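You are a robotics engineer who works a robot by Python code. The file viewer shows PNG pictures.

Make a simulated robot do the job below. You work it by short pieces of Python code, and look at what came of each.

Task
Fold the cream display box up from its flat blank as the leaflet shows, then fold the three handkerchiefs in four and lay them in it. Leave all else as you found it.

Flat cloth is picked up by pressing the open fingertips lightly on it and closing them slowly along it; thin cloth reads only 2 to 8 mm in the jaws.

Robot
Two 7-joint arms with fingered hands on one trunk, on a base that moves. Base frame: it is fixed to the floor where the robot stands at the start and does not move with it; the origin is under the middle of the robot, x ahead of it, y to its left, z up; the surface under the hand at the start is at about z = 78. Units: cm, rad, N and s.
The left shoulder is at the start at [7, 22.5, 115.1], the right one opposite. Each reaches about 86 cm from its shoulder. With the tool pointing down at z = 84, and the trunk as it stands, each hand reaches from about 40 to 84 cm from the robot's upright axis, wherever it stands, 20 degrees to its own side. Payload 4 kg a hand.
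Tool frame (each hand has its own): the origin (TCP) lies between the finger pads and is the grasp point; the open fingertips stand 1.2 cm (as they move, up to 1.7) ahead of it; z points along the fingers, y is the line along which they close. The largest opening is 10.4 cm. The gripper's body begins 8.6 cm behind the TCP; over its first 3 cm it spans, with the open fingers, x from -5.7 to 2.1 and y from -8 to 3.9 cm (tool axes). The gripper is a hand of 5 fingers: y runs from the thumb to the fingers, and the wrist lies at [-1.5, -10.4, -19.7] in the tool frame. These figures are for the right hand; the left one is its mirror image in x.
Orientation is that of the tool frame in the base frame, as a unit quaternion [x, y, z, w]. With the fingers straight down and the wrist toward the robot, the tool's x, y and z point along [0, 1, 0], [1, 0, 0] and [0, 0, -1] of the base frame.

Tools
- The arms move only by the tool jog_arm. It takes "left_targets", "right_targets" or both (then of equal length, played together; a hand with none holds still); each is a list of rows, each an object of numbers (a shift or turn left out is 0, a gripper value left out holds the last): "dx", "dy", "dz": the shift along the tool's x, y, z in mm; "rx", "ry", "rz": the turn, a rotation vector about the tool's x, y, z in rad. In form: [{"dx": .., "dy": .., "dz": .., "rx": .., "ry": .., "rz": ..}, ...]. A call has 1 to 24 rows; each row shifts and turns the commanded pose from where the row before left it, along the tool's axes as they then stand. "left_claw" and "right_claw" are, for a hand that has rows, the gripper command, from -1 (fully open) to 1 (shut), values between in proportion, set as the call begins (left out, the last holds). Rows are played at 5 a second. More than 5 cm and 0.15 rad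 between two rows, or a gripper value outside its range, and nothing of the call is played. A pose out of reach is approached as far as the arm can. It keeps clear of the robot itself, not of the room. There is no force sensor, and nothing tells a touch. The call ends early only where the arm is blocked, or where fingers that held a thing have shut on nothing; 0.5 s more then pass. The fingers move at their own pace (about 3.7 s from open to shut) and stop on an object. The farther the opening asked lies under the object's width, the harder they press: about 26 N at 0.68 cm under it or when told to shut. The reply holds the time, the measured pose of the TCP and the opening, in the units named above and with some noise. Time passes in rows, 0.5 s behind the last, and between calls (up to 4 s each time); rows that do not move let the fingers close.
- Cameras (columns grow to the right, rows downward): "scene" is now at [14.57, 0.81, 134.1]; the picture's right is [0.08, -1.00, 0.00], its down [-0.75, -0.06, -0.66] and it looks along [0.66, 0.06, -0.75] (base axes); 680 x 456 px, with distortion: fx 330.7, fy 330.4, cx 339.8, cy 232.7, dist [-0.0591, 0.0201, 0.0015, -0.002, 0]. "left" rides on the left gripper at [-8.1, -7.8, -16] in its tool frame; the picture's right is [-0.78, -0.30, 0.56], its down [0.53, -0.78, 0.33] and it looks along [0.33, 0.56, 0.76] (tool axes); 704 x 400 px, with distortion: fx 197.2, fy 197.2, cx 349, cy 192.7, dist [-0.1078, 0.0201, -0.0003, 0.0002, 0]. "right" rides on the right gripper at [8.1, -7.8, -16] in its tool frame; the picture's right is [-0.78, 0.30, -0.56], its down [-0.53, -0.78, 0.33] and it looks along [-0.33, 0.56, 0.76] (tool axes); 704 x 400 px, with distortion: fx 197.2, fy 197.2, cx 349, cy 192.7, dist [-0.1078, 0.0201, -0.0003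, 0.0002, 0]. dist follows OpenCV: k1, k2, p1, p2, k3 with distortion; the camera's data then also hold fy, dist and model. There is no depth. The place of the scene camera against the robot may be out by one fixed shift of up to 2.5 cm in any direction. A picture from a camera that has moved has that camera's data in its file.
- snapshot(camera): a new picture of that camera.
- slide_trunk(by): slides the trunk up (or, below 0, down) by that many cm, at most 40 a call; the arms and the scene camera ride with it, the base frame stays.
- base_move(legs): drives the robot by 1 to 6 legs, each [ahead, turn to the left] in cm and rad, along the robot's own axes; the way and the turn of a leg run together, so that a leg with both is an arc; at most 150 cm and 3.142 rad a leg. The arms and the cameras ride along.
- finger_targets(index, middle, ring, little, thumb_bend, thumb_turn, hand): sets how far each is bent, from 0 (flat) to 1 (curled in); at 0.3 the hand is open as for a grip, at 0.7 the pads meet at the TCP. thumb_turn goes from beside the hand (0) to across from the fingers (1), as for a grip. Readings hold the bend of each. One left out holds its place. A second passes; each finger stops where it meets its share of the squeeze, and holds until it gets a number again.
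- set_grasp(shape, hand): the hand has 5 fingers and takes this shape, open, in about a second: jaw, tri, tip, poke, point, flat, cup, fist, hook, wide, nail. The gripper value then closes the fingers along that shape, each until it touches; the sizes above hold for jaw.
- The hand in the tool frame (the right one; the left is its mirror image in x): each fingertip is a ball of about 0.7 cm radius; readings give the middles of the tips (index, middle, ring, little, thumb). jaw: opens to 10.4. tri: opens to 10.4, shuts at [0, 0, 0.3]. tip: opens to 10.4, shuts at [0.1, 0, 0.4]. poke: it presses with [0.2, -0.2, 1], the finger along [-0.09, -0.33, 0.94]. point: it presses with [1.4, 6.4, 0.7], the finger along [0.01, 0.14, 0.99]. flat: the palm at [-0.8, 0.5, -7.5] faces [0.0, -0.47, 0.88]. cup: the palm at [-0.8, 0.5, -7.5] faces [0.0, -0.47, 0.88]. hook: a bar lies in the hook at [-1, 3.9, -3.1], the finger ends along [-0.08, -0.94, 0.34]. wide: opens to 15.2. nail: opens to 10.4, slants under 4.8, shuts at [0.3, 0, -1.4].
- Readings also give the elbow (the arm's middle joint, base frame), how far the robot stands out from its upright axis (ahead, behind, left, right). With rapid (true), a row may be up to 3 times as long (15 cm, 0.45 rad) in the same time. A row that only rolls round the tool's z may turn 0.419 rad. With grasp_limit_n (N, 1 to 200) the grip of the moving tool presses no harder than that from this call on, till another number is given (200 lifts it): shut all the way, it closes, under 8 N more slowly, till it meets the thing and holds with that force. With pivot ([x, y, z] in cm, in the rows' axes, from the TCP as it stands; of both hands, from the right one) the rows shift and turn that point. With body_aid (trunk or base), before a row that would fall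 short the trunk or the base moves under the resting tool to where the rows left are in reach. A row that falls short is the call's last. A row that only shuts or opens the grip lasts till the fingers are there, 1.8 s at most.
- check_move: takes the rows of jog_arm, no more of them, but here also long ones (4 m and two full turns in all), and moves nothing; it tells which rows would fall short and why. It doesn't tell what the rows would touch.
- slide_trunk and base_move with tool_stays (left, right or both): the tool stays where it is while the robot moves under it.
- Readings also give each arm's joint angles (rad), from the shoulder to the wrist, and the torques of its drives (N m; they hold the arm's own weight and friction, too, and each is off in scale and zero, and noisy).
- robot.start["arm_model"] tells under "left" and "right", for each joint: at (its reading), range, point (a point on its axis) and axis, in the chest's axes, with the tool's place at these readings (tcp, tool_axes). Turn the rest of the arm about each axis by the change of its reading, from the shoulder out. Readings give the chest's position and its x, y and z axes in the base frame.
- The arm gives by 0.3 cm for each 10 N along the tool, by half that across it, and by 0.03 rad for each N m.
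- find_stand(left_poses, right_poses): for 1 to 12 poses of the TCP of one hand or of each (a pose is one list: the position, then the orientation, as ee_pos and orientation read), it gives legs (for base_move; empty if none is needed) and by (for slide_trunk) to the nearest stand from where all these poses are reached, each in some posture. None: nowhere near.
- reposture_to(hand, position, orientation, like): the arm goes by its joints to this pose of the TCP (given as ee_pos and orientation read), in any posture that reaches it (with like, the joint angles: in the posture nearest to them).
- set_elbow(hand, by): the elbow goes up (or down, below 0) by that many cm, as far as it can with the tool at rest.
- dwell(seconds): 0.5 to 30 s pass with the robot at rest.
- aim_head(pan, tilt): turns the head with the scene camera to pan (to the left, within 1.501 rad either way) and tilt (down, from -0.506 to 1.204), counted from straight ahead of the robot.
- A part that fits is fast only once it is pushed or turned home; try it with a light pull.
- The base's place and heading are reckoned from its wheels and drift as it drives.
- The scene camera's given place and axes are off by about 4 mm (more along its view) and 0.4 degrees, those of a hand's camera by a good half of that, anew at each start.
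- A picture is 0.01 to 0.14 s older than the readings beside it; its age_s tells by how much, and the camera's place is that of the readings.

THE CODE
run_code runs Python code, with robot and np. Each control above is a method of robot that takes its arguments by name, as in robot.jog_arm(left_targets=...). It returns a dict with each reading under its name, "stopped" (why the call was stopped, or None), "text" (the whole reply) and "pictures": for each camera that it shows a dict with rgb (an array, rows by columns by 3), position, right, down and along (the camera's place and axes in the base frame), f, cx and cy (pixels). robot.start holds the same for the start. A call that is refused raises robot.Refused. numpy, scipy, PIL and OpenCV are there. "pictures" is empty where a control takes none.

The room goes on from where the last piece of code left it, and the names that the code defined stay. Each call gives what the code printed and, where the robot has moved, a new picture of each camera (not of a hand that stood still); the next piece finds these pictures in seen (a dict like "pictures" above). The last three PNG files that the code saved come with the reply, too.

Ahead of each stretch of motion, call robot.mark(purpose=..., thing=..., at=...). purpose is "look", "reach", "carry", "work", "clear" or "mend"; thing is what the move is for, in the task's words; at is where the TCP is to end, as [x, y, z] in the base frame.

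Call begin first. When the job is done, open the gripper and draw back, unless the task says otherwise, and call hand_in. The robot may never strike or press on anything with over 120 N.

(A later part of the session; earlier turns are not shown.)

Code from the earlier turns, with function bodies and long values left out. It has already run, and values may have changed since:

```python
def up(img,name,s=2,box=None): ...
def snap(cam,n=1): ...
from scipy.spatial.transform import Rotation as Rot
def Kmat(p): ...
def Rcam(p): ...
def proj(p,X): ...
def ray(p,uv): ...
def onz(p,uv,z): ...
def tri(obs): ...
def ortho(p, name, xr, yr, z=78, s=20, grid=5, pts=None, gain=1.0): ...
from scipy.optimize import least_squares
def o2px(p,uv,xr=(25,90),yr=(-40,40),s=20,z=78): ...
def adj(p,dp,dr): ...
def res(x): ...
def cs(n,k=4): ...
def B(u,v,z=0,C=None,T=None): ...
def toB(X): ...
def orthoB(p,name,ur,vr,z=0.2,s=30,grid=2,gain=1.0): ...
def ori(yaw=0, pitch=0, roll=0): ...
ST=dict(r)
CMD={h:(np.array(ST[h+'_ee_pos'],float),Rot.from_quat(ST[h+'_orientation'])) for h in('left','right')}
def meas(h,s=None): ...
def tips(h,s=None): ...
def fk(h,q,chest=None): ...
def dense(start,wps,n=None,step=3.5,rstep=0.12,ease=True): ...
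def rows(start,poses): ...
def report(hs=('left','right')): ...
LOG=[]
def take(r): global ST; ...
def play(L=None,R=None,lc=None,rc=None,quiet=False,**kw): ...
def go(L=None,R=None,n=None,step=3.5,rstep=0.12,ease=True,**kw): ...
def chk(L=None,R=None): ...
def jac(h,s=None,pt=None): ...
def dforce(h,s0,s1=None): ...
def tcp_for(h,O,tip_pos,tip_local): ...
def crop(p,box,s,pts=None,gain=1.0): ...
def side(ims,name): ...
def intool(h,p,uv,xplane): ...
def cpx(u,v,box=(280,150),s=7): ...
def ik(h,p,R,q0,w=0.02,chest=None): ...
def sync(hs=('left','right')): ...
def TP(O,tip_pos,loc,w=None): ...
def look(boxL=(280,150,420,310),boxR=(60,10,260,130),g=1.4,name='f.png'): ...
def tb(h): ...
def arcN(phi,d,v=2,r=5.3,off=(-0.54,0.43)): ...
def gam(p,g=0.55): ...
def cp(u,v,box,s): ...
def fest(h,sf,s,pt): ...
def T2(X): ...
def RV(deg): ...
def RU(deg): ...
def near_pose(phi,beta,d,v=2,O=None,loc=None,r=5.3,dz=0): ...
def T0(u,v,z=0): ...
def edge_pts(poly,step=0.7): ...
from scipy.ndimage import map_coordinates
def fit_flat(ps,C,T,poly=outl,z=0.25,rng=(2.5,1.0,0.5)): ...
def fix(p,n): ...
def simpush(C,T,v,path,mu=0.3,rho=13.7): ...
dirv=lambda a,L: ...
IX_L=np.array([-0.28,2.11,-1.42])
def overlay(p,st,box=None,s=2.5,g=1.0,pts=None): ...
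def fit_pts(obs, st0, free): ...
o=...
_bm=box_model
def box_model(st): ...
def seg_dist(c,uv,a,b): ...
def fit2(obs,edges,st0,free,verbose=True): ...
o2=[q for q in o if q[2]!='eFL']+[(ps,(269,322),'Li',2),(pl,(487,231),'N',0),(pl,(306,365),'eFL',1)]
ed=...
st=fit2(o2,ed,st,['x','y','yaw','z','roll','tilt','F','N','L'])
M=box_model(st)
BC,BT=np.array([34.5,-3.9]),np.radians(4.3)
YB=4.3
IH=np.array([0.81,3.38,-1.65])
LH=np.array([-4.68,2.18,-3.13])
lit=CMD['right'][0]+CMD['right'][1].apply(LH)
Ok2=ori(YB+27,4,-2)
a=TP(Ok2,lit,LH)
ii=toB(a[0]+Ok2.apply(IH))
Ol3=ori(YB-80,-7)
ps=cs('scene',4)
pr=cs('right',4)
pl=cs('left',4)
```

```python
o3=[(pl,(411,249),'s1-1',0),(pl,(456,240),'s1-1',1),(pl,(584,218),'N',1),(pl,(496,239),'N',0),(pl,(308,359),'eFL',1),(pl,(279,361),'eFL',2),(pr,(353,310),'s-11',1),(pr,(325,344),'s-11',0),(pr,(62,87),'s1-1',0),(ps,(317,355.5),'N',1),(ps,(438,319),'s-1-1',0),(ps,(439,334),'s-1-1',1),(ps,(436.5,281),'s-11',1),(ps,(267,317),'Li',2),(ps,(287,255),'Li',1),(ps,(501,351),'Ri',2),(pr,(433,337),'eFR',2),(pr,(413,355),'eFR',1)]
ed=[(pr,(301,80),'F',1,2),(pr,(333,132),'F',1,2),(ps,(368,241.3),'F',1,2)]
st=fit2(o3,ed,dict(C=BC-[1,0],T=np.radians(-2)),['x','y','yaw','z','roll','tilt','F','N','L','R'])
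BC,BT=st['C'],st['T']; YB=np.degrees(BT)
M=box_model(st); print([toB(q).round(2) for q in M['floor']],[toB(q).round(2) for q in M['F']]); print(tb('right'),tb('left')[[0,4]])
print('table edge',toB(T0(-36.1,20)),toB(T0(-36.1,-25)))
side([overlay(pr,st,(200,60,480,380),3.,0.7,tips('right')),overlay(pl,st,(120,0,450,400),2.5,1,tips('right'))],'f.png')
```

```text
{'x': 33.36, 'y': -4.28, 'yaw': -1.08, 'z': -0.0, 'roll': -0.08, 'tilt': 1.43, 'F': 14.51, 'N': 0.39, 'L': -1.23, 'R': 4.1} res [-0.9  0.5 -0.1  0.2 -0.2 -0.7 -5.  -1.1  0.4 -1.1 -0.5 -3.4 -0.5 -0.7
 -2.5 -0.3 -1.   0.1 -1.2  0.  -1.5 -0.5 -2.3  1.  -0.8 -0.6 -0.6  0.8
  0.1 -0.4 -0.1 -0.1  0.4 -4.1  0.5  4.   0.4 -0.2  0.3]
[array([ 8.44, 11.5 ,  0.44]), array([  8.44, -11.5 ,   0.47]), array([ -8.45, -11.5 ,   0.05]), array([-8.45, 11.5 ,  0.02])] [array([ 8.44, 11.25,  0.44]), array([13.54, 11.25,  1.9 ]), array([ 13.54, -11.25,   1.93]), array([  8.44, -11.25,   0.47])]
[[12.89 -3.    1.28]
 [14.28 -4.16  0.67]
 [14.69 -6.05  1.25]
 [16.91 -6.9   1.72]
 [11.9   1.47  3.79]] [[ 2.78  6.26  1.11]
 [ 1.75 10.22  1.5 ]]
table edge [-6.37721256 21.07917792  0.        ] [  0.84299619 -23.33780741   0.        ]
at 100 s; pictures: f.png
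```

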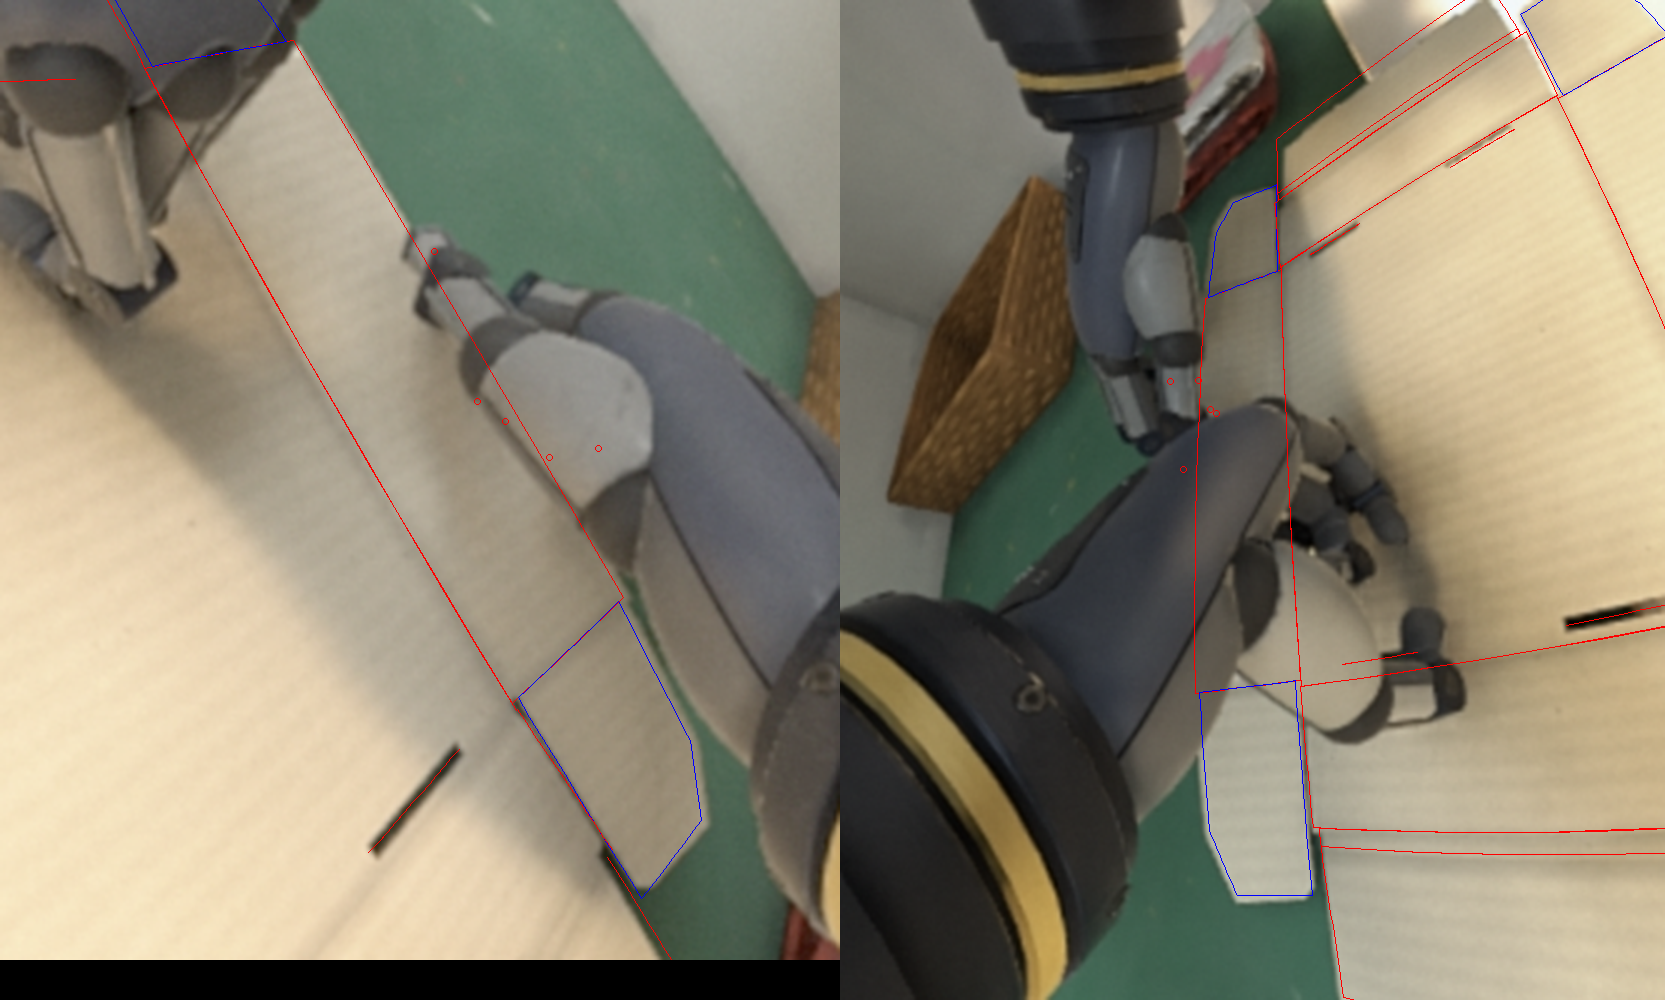

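```python
def wall_pt(side_,phi,r,t,off=1.0):
    # ball centre touching the outer face of a long wall; t = place along the wall
    f=np.radians(phi); su=1 if side_=='F' else -1
    return B(su*(8.45+r*np.cos(f)+off*np.sin(f)),t,0.27+r*np.sin(f)-off*np.cos(f))
IH=np.array(ST['right_fingertips'][0]); print(ST['right_fingertips'])
go(L=[TP(Ol3,B(2.5,5.4,-0.05),IX_L)],n=2,quiet=True)
Ok3=CMD['right'][1]
play(R=[TP(Ok3,wall_pt('F',f,r,-2.7),IH) for f,r in ((28,4.5),(31,4.4),(35,4.3),(40,4.2),(46,4.2),(52,4.2),(58,4.25),(64,4.3),(68,4.3),(70,4.3))])
print(tb('right'),tb('left')[[0,4]])
ps=cs('scene',4);pr=cs('right',4);pl=cs('left',4)
side([overlay(ps,dict(F=70),(260,190,520,390),3.5),overlay(pl,dict(F=70),(120,0,450,400),2.3,1,tips('right'))],'f.png')
import os; print(os.listdir('.')[:60])
```

```text
[[0.74, 3.17, -1.66], [-0.96, 3.69, -0.95], [-2.8, 3.07, -1.51], [-4.71, 4.53, -1.82], [4.96, 4.86, -4.22]]
right pos [42.07 -9.56 80.03] err [ 0.1  -0.11 -0.09] rot err [-0.004 -0.004 -0.002] w 3.54 fingers bend [0.6, 0.52, 0.58, 0.22, 0.76, 0.13]
   q [0.625, 0.712, -0.991, 1.773, 0.504, -0.956, 0.557] tq [17.21, 3.77, 6.4, 7.25, -0.01, 1.39, -0.05] elbow [14.1, -41.3, 100.2]
[[10.95 -2.7   3.85]
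 [12.36 -3.97  3.28]
 [12.76 -5.86  3.87]
 [16.43 -5.94  4.86]
 [ 9.93  1.65  6.38]] [[2.87 5.4  0.98]
 [1.74 9.63 1.5 ]]
['o3.png', 'now.json', '.link', 's0.png', 'leaf.png', '.new', 'g.png', '.mark', '.shown', 's1.png', 'o1.png', 'b2.png', 'printed.txt', 'o2.png', 'pics', 'b3.png', 'b1.png', 'f.png']
at 104 s; pictures: scene, right, left, f.png
```

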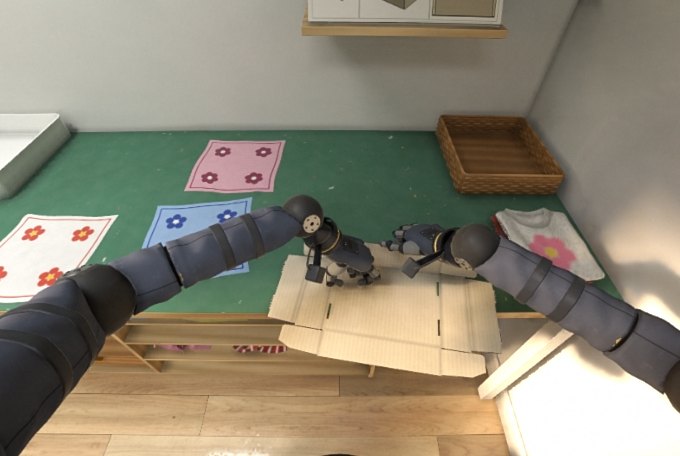

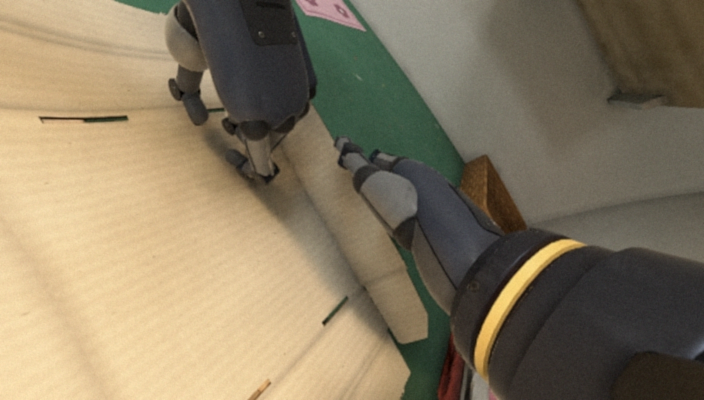

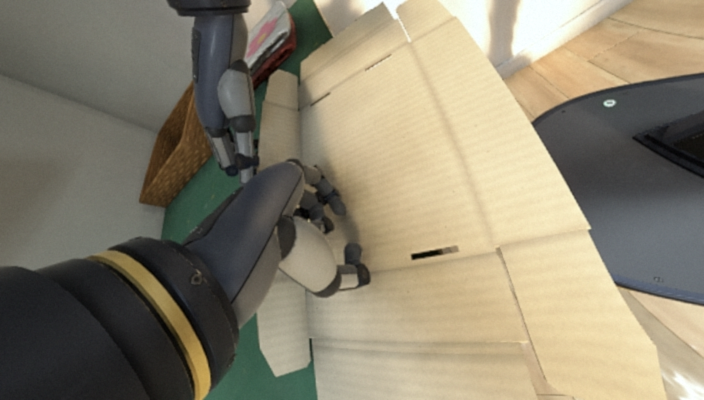

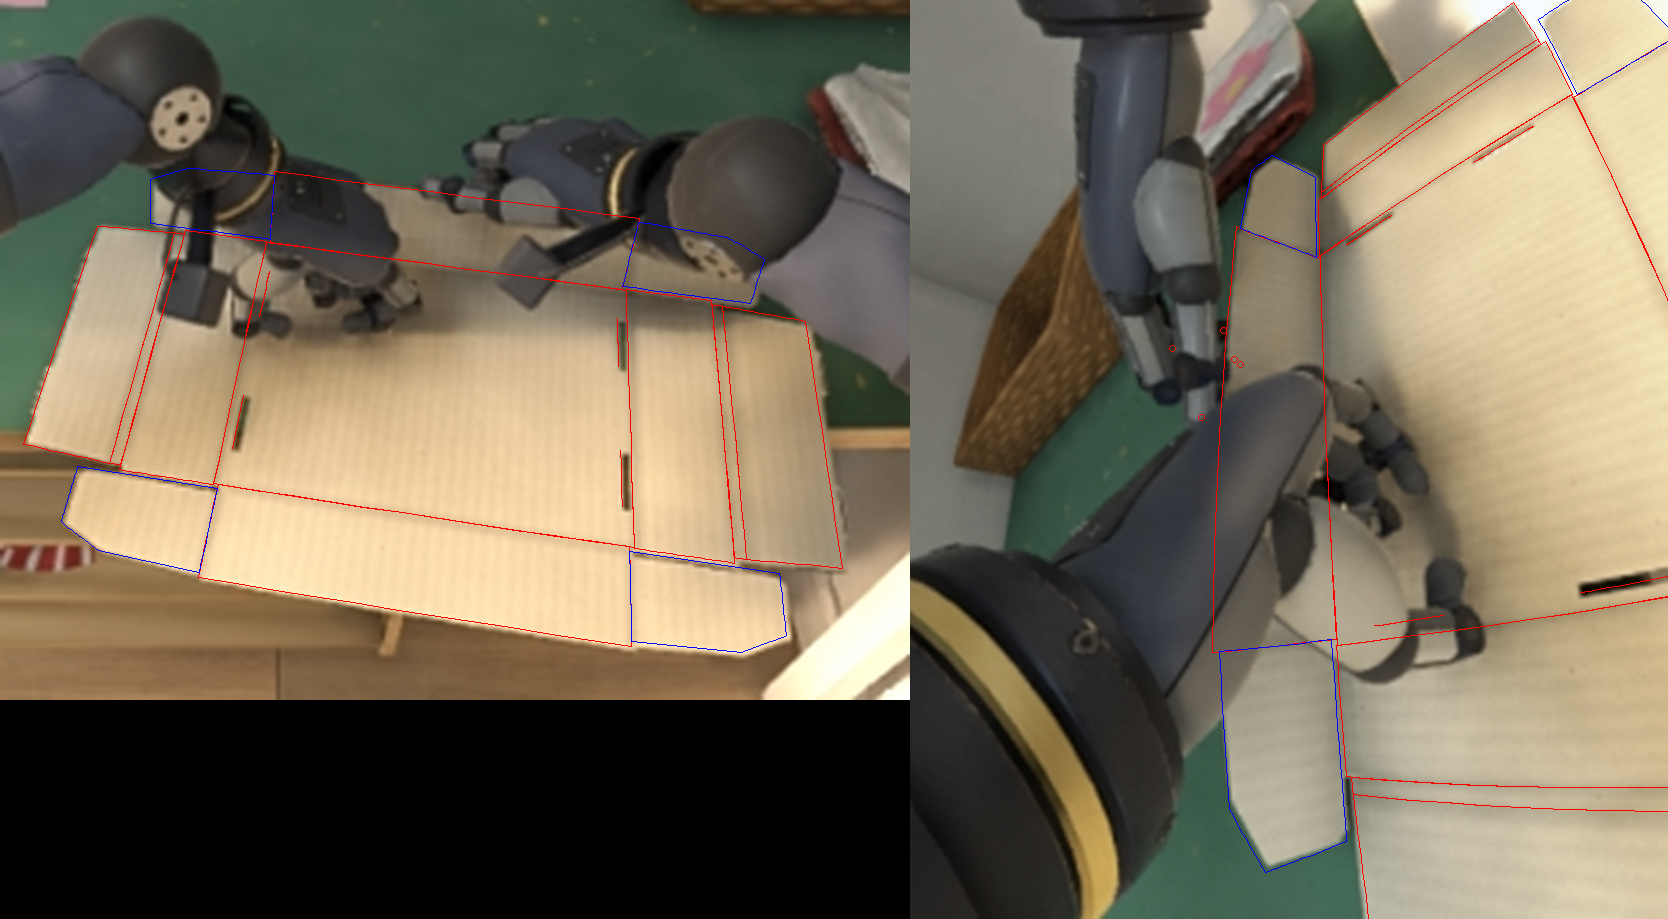

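```python
play(R=[TP(Ok3,wall_pt('F',f,4.3,-2.7),IH) for f in (64,55,46,40)],quiet=True)
Ol4=ori(YB-80,-7,8)
go(L=[TP(Ol3,B(2.3,5.5,1.35),IX_L),TP(Ol4,B(0.2,6,1.35),IX_L),TP(Ol4,B(-0.2,6,0.0),IX_L)],n=7)
report(['right'])
ps=cs('scene',4);pr=cs('right',4);pl=cs('left',4)
side([overlay(ps,dict(F=50),(260,190,520,390),3.5),overlay(pl,dict(F=50),(120,0,450,400),2.3,1,tips('right'))],'f.png')
```

```text
left pos [33.8   3.64 77.75] err [ 0.41 -0.39  0.85] rot err [-0.014 -0.008  0.   ] w 3.1 nail bend [0.71, 0.93, 0.95, 0.96, 0.5, 1.0]
   q [0.911, 0.417, -1.353, 1.557, 1.126, -0.955, -0.562] tq [6.96, 3.55, 0.8, 1.11, 0.2, -1.78, 0.02] elbow [12.1, 36.0, 102.0]
right pos [43.56 -9.53 78.31] err [ 0.06 -0.06 -0.11] rot err [ 0.001 -0.002  0.001] w 3.51 fingers bend [0.63, 0.52, 0.58, 0.22, 0.76, 0.13]
   q [0.63, 0.681, -1.0, 1.684, 0.515, -0.899, 0.522] tq [17.34, 4.78, 6.66, 4.9, -0.55, 0.97, -0.14] elbow [14.4, -40.4, 99.7]
at 107 s; pictures: scene, right, left, f.png
```

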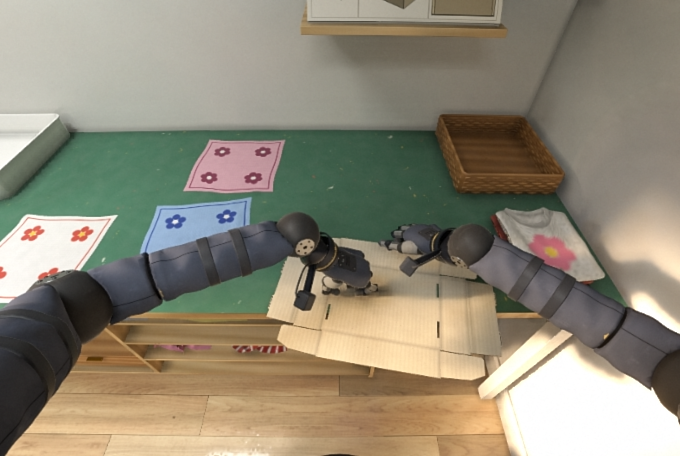

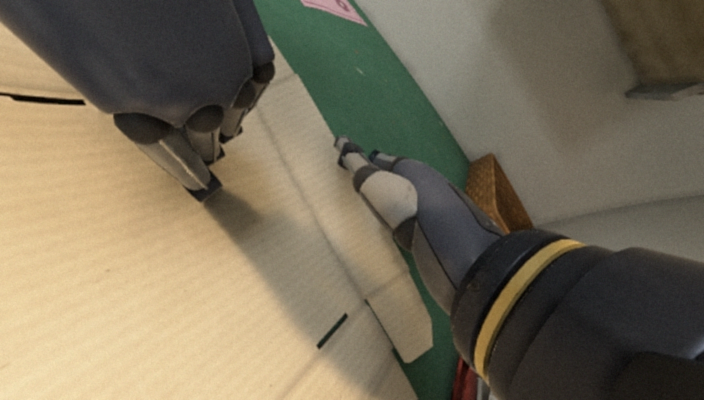

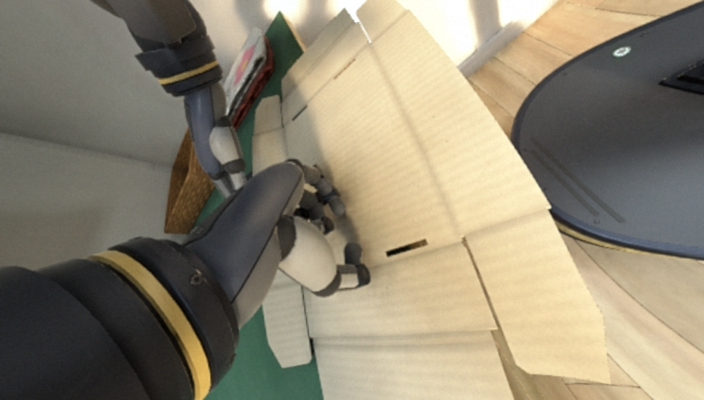

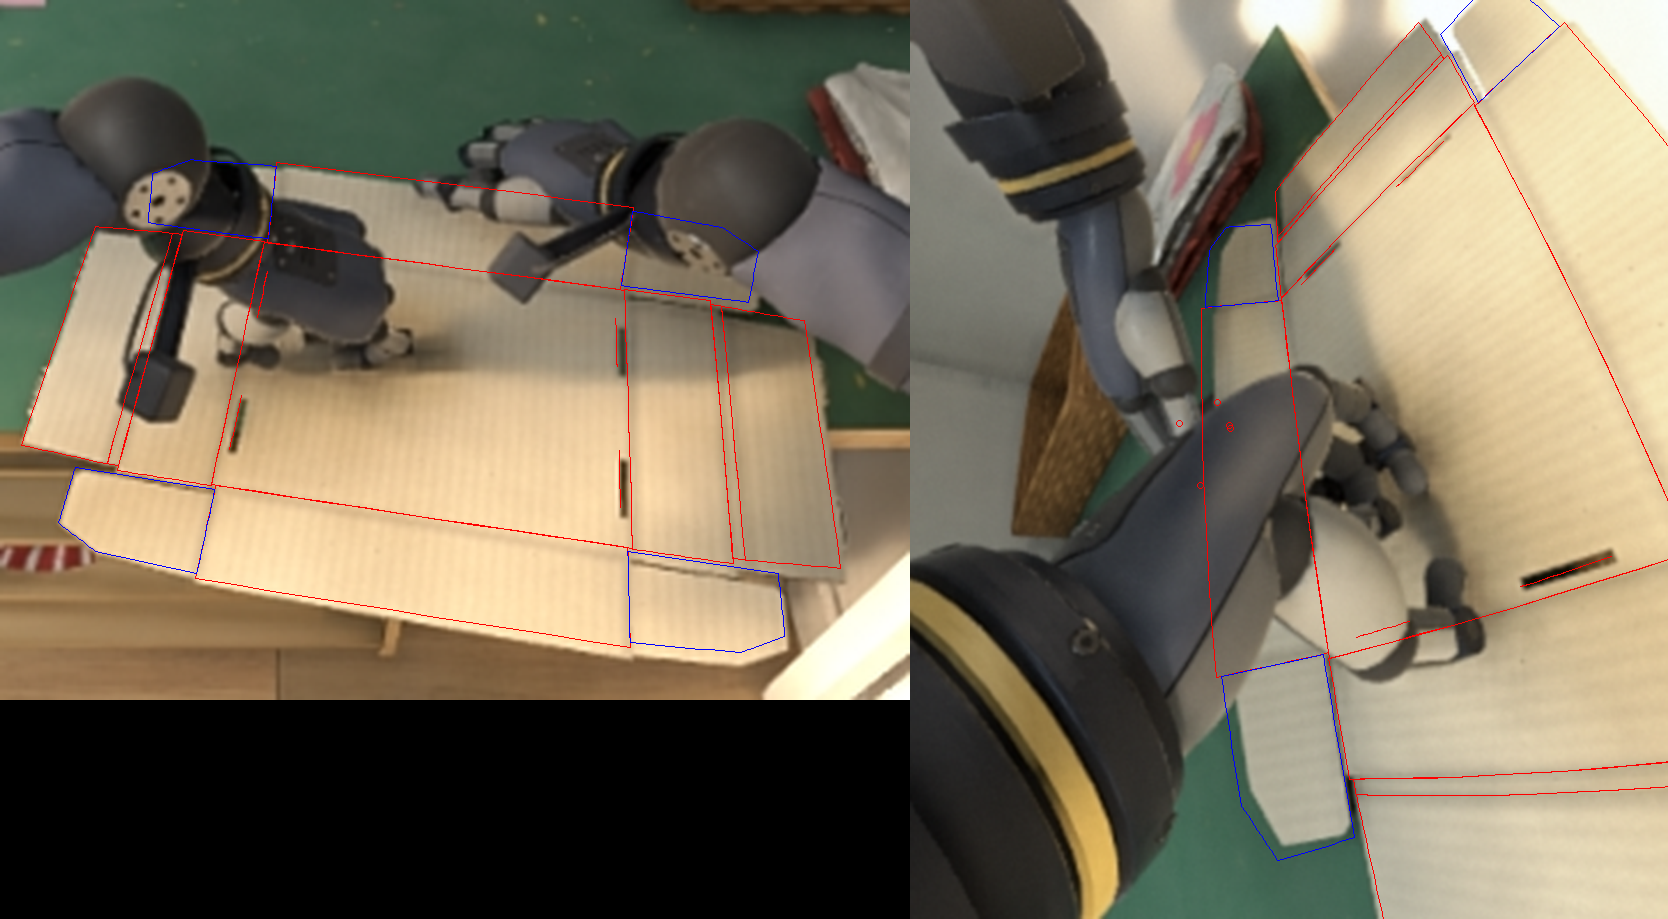

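```python
from scipy.ndimage import gaussian_filter1d
def mkst(st0,free,x):
    st=dict(st0)
    for k,v in zip(free,x):
        if k=='x': st['C']=np.array([v,st.get('C',BC)[1]])
        elif k=='y': st['C']=np.array([st.get('C',BC)[0],v])
        elif k=='yaw': st['T']=np.radians(v)
        else: st[k]=v
    return st
def getx(st0,free): return np.array([st0.get('C',BC)[0] if k=='x' else st0.get('C',BC)[1] if k=='y' else np.degrees(st0.get('T',BT)) if k=='yaw' else st0.get(k,0) for k in free],float)
EDG=[(k,1,2) for k in('F','N')]+[('e'+a+b,i,i+1) for a in 'FN' for b in 'LR' for i in (1,2,3)]+[(k,i,j) for k in('Li','Ri') for i,j in((0,1),(1,2),(2,3))]+[(f's{a}{b}',0,1) for a in(1,-1) for b in(1,-1)]
def occluded(M,o,X,skip):
    occ=np.zeros(len(X),bool)
    for k,P in M.items():
        if k[0]=='s' or k==skip: continue
        n=np.cross(P[1]-P[0],P[2]-P[1]); n/=np.linalg.norm(n); d=X-o; den=d@n; t=((P[0]-o)@n)/np.where(abs(den)<1e-9,1e-9,den)
        H=o+t[:,None]*d; ins=(t>0)&((1-t)*np.linalg.norm(d,axis=1)>0.6)
        for a,b in zip(P,np.roll(P,-1,0)): ins&=(np.cross(b-a,H-a)@n)>-0.05
        occ|=ins
    return occ
def autofit(ps,st0,free,edges=None,rad=(6,4,2.5),verbose=True):
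    edges=edges or EDG; x=getx(st0,free); x00=x.copy()
    for R_ in rad:
        M=box_model(mkst(st0,free,x)); data=[]
        for p in ps:
            im=p['rgb'].astype(float); Hh,Ww=im.shape[:2]; ts=np.arange(-R_-2,R_+2.01,.25)
            for k,i,j in edges:
                a,b=M[k][i],M[k][j]; n=max(2,int(np.linalg.norm(b-a)/0.9)); f=(np.arange(n)+.5)/n; X=a+(b-a)*f[:,None]
                uv=proj(p,X); uv2=proj(p,X+(b-a)*.01); oc=occluded(M,p['position'],X,k); rel=(X-p['position'])@Rcam(p).T
                for q,q2,o_,rl in zip(uv,uv2,oc,rel):
                    if o_ or not np.isfinite(q).all() or np.hypot(rl[0],rl[1])>2.3*rl[2] or not(10<q[0]<Ww-10 and 10<q[1]<Hh-10): continue
                    t=(q2-q)/np.linalg.norm(q2-q); nn=np.array([-t[1],t[0]])
                    S=np.mean([np.stack([map_coordinates(im[...,c],[q[1]+nn[1]*ts+t[1]*w,q[0]+nn[0]*ts+t[0]*w],order=1) for c in range(3)],1) for w in(-1.5,0,1.5)],0)
                    cream=lambda c:(c[0]>105 and 0.98<c[0]/c[1]<1.22 and 1.05<c[1]/c[2]<1.5)
                    if k[0]=='s':
                        g=gaussian_filter1d(S[:,0],3,order=2)*16; m=8+np.argmax(g[8:-8])
                        if g[m]<8 or not(cream(S[0]) and cream(S[-1])): continue
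                    else:
                        g=np.linalg.norm(gaussian_filter1d(S,2.5,axis=0,order=1),axis=1)*4; m=8+np.argmax(g[8:-8])
                        A_,B_=S[m-8],S[m+8]
                        if g[m]<7 or m in(8,len(ts)-9) or not(cream(A_) or cream(B_)): continue
                        ot=B_ if A_[0]>B_[0] else A_
                        if ot[2]>=ot[1]-6 and abs(ot[0]-ot[1])<14: continue   # grey or blue: the robot
                    data.append((p['position'],ray(p,q+nn*ts[m])[0],p['f'],k,i,j))
        O_=np.array([d[0] for d in data]);D_=np.array([d[1] for d in data]);F_=np.array([d[2] for d in data])
        def f(x):
            M=box_model(mkst(st0,free,x)); a=np.array([M[d[3]][d[4]] for d in data]);b=np.array([M[d[3]][d[5]] for d in data])
            n=np.cross(a-O_,b-O_); return np.r_[(n*D_).sum(1)/np.linalg.norm(n,axis=1)*F_,(x-x00)*0.03]
        s=least_squares(f,x,loss='cauchy',f_scale=0.8); x=s.x
    if verbose:
        cnt={}
        for d in data: cnt[d[3]]=cnt.get(d[3],0)+1
        print({k:round(float(v),2) for k,v in zip(free,x)},'med',np.median(abs(s.fun)).round(2),cnt)
    return mkst(st0,free,x)
SB=autofit([ps,pl,pr],dict(C=BC-[0.2,0],T=np.radians(-1.9),F=40),['x','y','yaw','F'])
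side([overlay(ps,SB,(260,190,520,390),3.),overlay(pl,SB,(200,0,450,400),1.8),overlay(pr,SB,(220,50,470,400),2)],'f.png')
```

```text
{'x': 33.02, 'y': -4.47, 'yaw': -2.28, 'F': 32.13} med 0.46 {'F': 35, 'N': 45, 'eFL': 18, 'eFR': 25, 'eNL': 21, 'eNR': 11, 'Li': 31, 'Ri': 44, 's1-1': 8, 's-11': 9, 's-1-1': 6}
at 107 s; pictures: f.png
```

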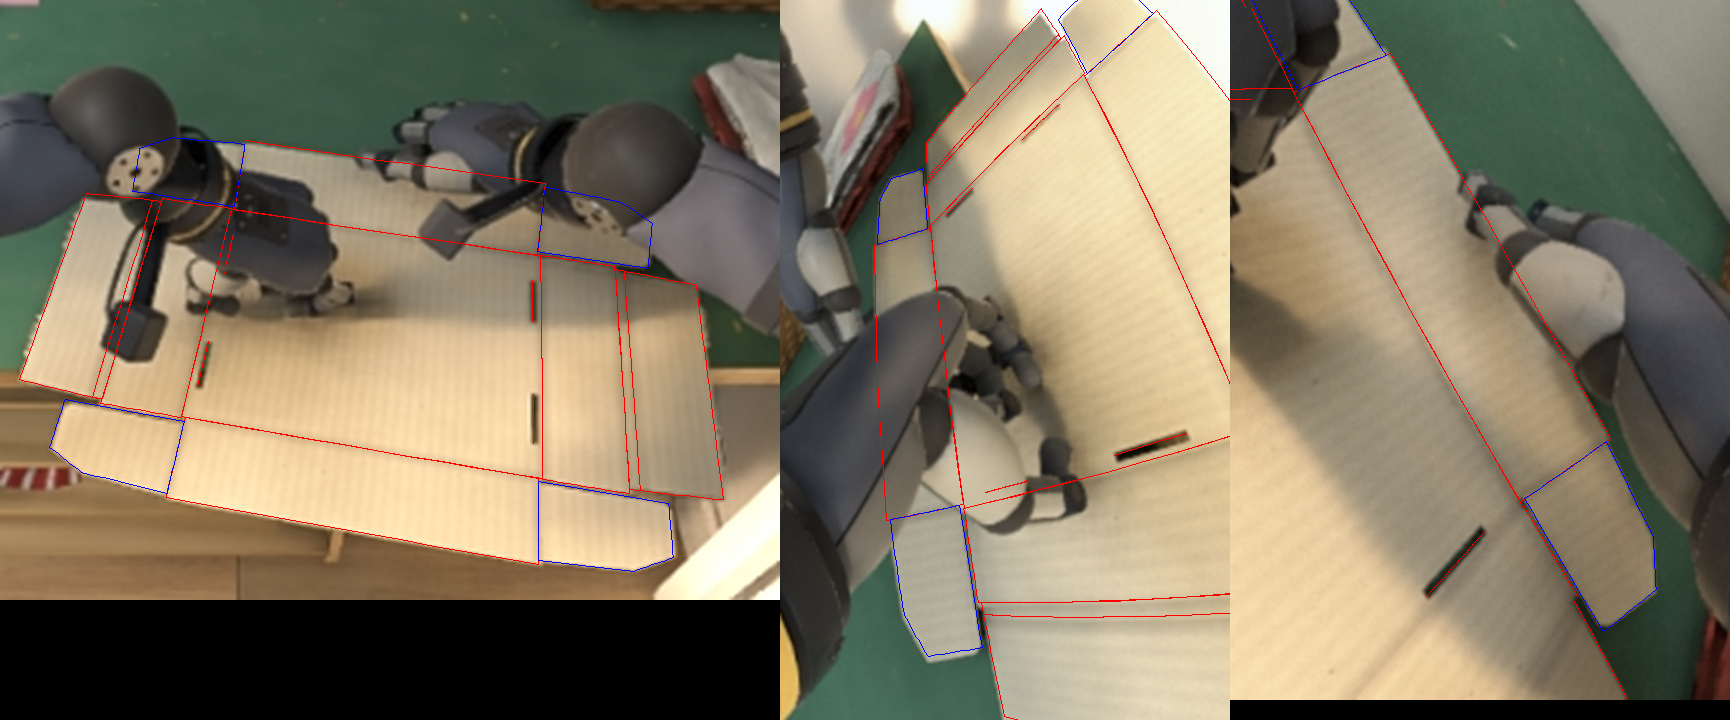

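```python
SB0=SB; BC,BT=SB['C'],SB['T']; YB=np.degrees(BT)
print('table edge',toB(T0(-36.1,5)).round(2),tb('left')[0],tb('right')[:2])
Ol5=ori(YB-80,-7,16)
cL=tb('left')[0]
play(R=dense(CMD['right'],[TP(Ok3,B(13.2,-2.6,1.45),IH)],2),quiet=True)
go(L=[TP(Ol4,B(cL[0],6,1.7),IX_L),TP(Ol5,B(-1.5,6,1.7),IX_L),TP(Ol5,B(-1.7,6,0.1),IX_L)],n=7)
report(['right']); print(tb('left')[0])
ps=cs('scene',4);pr=cs('right',4);pl=cs('left',4)
SB=autofit([ps,pl,pr],dict(F=28),['x','y','yaw','F'])
side([overlay(ps,SB,(260,190,520,390),3.),overlay(pl,SB,(200,0,450,400),1.8),overlay(pr,SB,(220,50,470,400),2)],'f.png')
```

```text
table edge [-3.77  6.4   0.  ] [0.49 5.86 1.11] [[12.56 -2.21  2.39]
 [14.26 -3.41  1.56]]
left pos [32.11  3.68 77.85] err [ 0.2  -0.23  0.77] rot err [-0.013 -0.01  -0.003] w 2.89 nail bend [0.72, 0.93, 0.95, 0.96, 0.5, 1.0]
   q [0.867, 0.473, -1.382, 1.71, 0.915, -0.908, -0.478] tq [7.24, 2.83, 1.72, 1.55, 0.49, -1.0, 0.05] elbow [10.5, 37.5, 101.4]
right pos [43.92 -9.89 77.67] err [ 0.01 -0.03  0.07] rot err [ 0.002 -0.005  0.001] w 3.51 fingers bend [0.64, 0.52, 0.58, 0.22, 0.76, 0.13]
   q [0.627, 0.679, -1.002, 1.655, 0.52, -0.869, 0.506] tq [15.64, 4.66, 5.83, 3.83, -0.56, 0.88, -0.16] elbow [14.4, -40.4, 99.7]
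[-1.54  5.8   1.07]
{'x': 33.04, 'y': -4.48, 'yaw': -2.23, 'F': 24.98} med 0.47 {'F': 36, 'N': 49, 'eFL': 23, 'eFR': 26, 'eNL': 22, 'eNR': 12, 'Li': 22, 'Ri': 51, 's1-1': 6, 's-11': 9, 's-1-1': 6, 's11': 1}
at 109 s; pictures: scene, right, left, f.png
```

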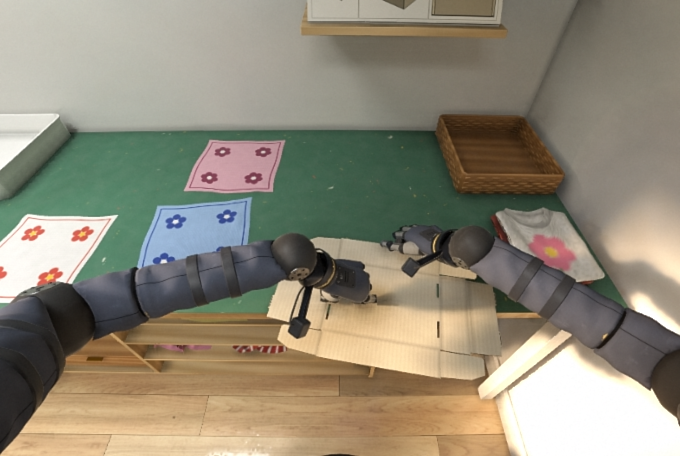

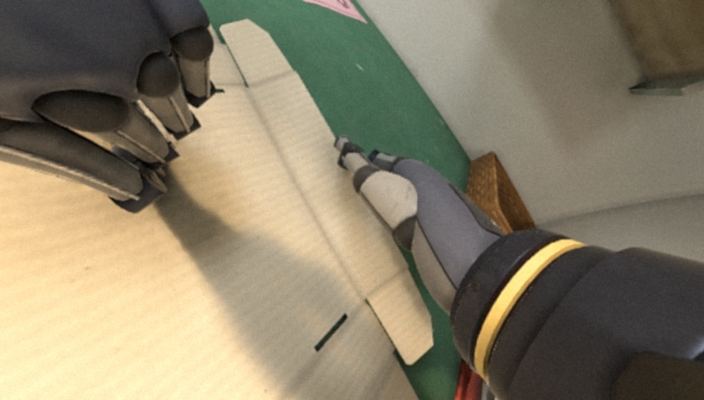

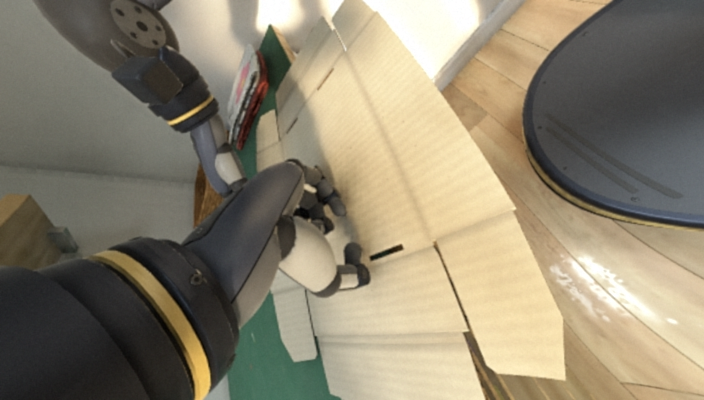

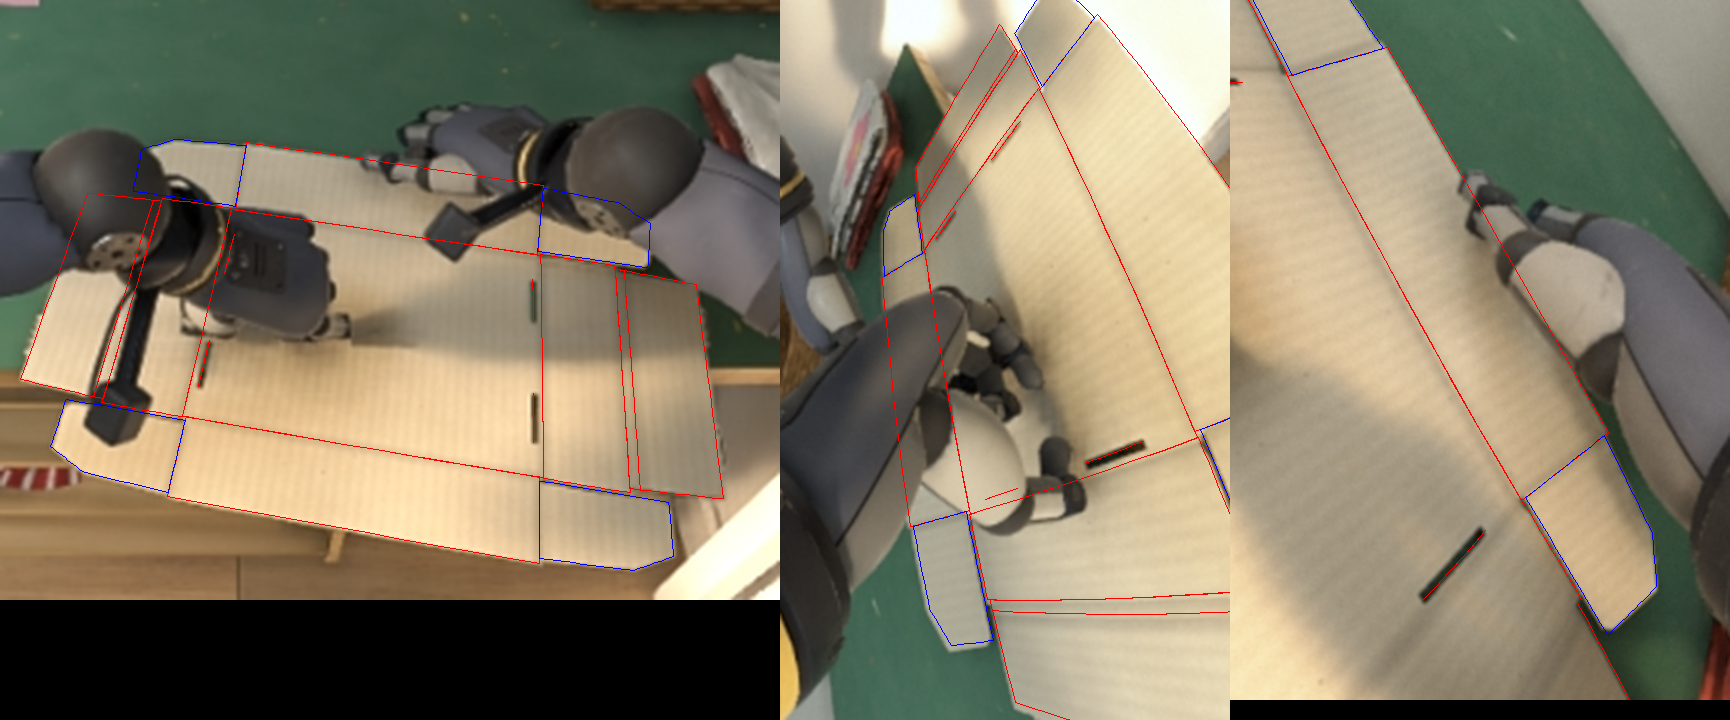

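```python
BC,BT=SB['C'],SB['T']; YB=np.degrees(BT)
IH=np.array(ST['right_fingertips'][0])
robot.mark(purpose="work",thing="far long wall, fold up and crease",at=TP(Ok3,wall_pt('F',125,4.3,-2.6),IH)[0].tolist())
play(R=[TP(Ok3,wall_pt('F',f,4.35,-2.6),IH) for f in (32,38,47,57,67,77,87,97,106,114,121,125)])
print(tb('right'),tb('left')[[0,4]])
def see(st,free=('x','y','yaw'),k=4,boxS=(250,190,530,390),boxL=(150,0,520,400),boxR=(180,0,520,400),edges=None,rad=(6,4,2.5),use='slr'):
    global ps,pr,pl
    ps=cs('scene',k);pr=cs('right',k);pl=cs('left',k)
    if free: st=autofit([p for p,c in zip((ps,pl,pr),'slr') if c in use],st,list(free),edges,rad)
    side([overlay(ps,st,boxS,2.8),overlay(pl,st,boxL,1.6),overlay(pr,st,boxR,1.6)],'f.png')
    return st
SB=see(dict(F=124),['x','y','yaw','F'])
```

```text
right pos [38.07 -9.85 80.54] err [ 0.29 -0.16  0.2 ] rot err [ 0.001 -0.007 -0.009] w 3.48 fingers bend [0.59, 0.52, 0.58, 0.22, 0.76, 0.13]
   q [0.539, 0.764, -0.969, 1.927, 0.428, -1.005, 0.637] tq [11.27, 4.86, 3.05, 5.95, 0.57, 0.81, -0.28] elbow [11.9, -43.0, 99.8]
[[ 7.43 -2.53  4.44]
 [ 8.76 -3.98  3.8 ]
 [ 9.19 -5.87  4.38]
 [12.86 -5.91  5.38]
 [ 6.26  1.59  6.93]] [[-1.6   5.74  1.05]
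 [-2.39 10.05  1.62]]
{'x': 32.63, 'y': -4.66, 'yaw': -4.19, 'F': 125.57} med 0.5 {'F': 31, 'N': 49, 'eFL': 3, 'eFR': 11, 'eNL': 19, 'eNR': 11, 'Li': 22, 'Ri': 45, 's1-1': 8, 's-11': 2, 's-1-1': 9}
at 112 s; pictures: scene, right, f.png
```

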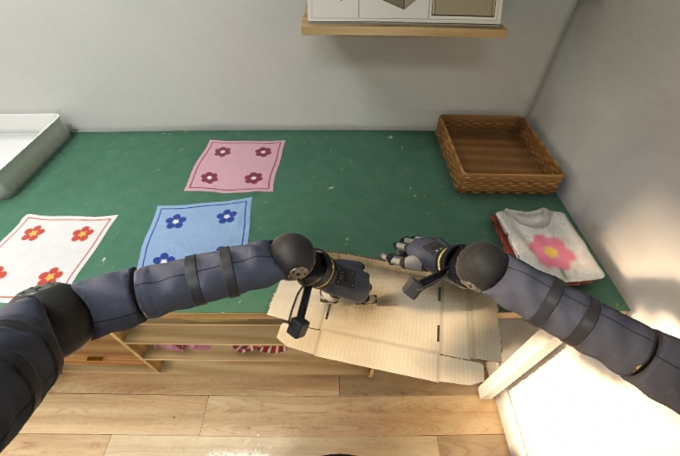

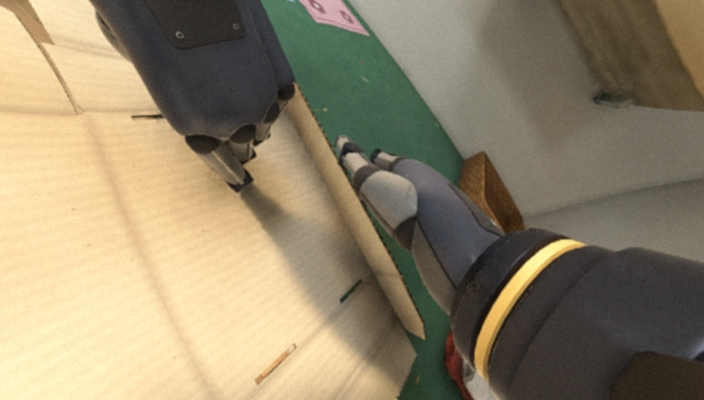

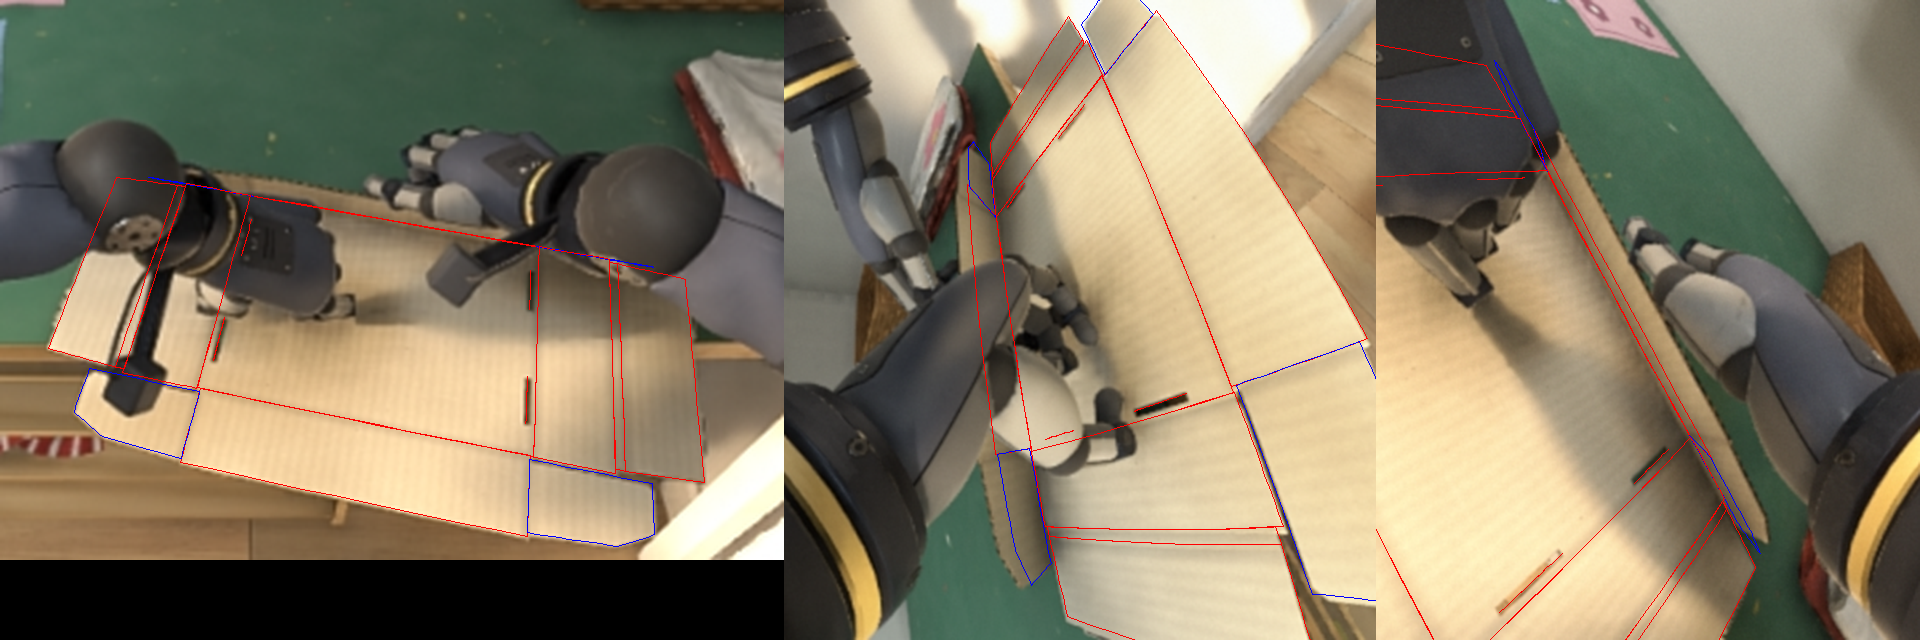

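```python
SB=see(dict(SB,F=106),['x','y','yaw','F'])
BC,BT=SB['C'],SB['T']; YB=np.degrees(BT)
print(tb('right')[:2],'table edge',toB(T0(-36.1,5)).round(2),toB(T0(-36.1,-10)).round(2))
for i in range(len(LOG)-9,len(LOG)): print(i,LOG[i]['time'],LOG[i]['right_joint torques'],LOG[i]['right_ee_pos'])
# gravity model of the right arm from free-air readings
def gfeat(h,s):
    p,R,P,Ax=fk(h,s[h+'_joint angles'],np.array(s['chest position'])); pts=[P[3],P[5],p,p+R.apply([10,0,0]),p+R.apply([0,10,0]),p+R.apply([0,0,10])]; last=[3,5,7,7,7,7]
    return np.array([[np.cross(Ax[j],(q-P[j])/100)[2]*(j<l) for q,l in zip(pts,last)] for j in range(7)])
```

```text
{'x': 32.62, 'y': -4.65, 'yaw': -4.23, 'F': 110.99} med 0.36 {'F': 50, 'N': 49, 'eFL': 10, 'eNL': 19, 'eNR': 11, 'Li': 22, 'Ri': 41, 's1-1': 8, 's-11': 2, 's-1-1': 9, 'eFR': 19}
[[ 7.91 -2.07  4.44]
 [ 9.3  -3.47  3.8 ]] table edge [-3.61  6.47  0.  ] [-0.39 -8.18  0.  ]
40 99.0 [16.52, 1.95, 5.13, 7.53, 0.36, 1.42, -0.25] [44.08, -9.79, 77.57]
41 100.5 [17.75, 1.66, 6.43, 7.95, 0.13, 1.88, -0.19] [43.98, -9.77, 77.44]
42 101.4 [18.42, 1.25, 6.6, 7.67, 0.08, 1.91, -0.15] [43.93, -9.73, 77.44]
43 103.8 [17.21, 3.77, 6.4, 7.25, -0.01, 1.39, -0.05] [42.07, -9.56, 80.03]
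44 105.0 [15.54, 4.91, 5.61, 4.62, -0.44, 0.96, -0.16] [43.48, -9.37, 78.5]
45 106.8 [17.34, 4.78, 6.66, 4.9, -0.55, 0.97, -0.14] [43.56, -9.53, 78.31]
46 107.5 [15.71, 5.74, 5.98, 4.4, -0.47, 0.89, -0.17] [43.93, -9.87, 77.67]
47 109.2 [15.64, 4.66, 5.83, 3.83, -0.56, 0.88, -0.16] [43.92, -9.89, 77.67]
48 111.9 [11.27, 4.86, 3.05, 5.95, 0.57, 0.81, -0.28] [38.07, -9.85, 80.54]
at 112 s; pictures: f.png
```

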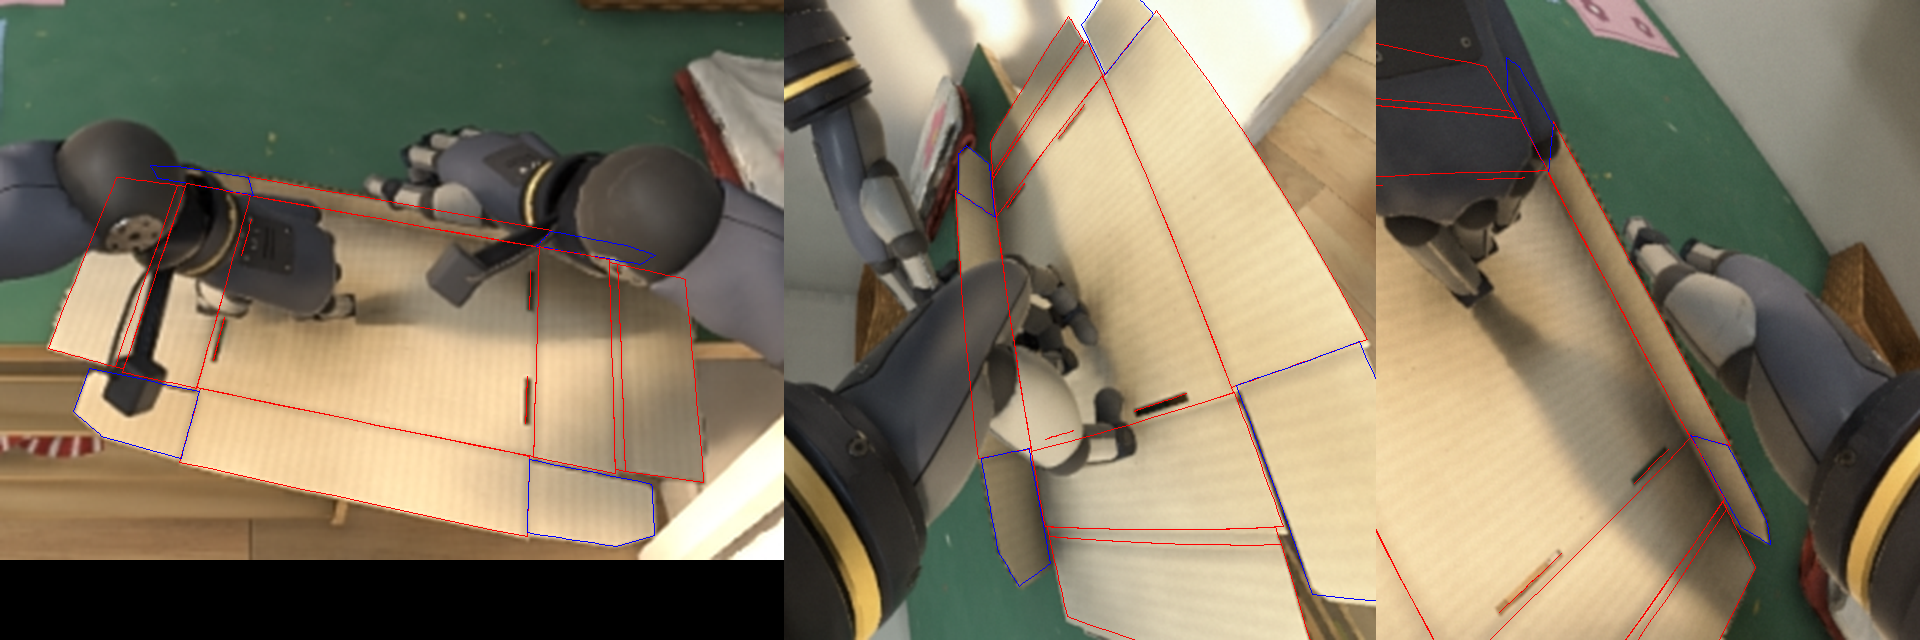

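```python
c=CMD['left']
play(L=[(c[0]+[0,0,-0.25],c[1]),(c[0]+[0,0,-0.5],c[1])])
cur=toB(CMD['right'][0]+Ok3.apply(IH)); print('cmd tip',cur)
play(R=[TP(Ok3,B(cur[0]-0.22*k,cur[1]+0.1*k,cur[2]-0.13*k),IH) for k in (1,2,3,4)])
print(tb('right')[:2],tb('left')[0])
SB=see(dict(SB,F=116),['x','y','yaw','F'])
```

```text
left pos [31.96  3.58 77.9 ] err [ 0.05 -0.33  1.32] rot err [-0.028 -0.01  -0.009] w 2.89 nail bend [0.71, 0.93, 0.95, 0.96, 0.5, 1.0]
   q [0.864, 0.478, -1.381, 1.712, 0.923, -0.894, -0.489] tq [5.04, 1.81, -0.38, -1.63, -0.13, -0.95, 0.01] elbow [10.4, 37.7, 101.3]
cmd tip [ 7.2609503  -2.16051302  4.40688783]
right pos [37.11 -9.39 80.14] err [ 0.18 -0.17  0.32] rot err [ 0.004 -0.011 -0.009] w 3.48 fingers bend [0.61, 0.52, 0.58, 0.22, 0.76, 0.13]
   q [0.517, 0.757, -0.974, 1.944, 0.393, -1.012, 0.656] tq [10.57, 3.37, 2.48, 6.04, 0.46, 0.71, -0.19] elbow [11.5, -42.9, 99.4]
[[ 6.8  -1.88  4.18]
 [ 8.3  -3.09  3.42]] [-1.36  5.84  0.99]
{'x': 32.62, 'y': -4.63, 'yaw': -4.16, 'F': 113.74} med 0.45 {'F': 7, 'N': 50, 'eNL': 20, 'eNR': 11, 'Li': 24, 'Ri': 38, 's1-1': 8, 's-1-1': 9, 'eFR': 1}
at 114 s; pictures: scene, right, f.png
```

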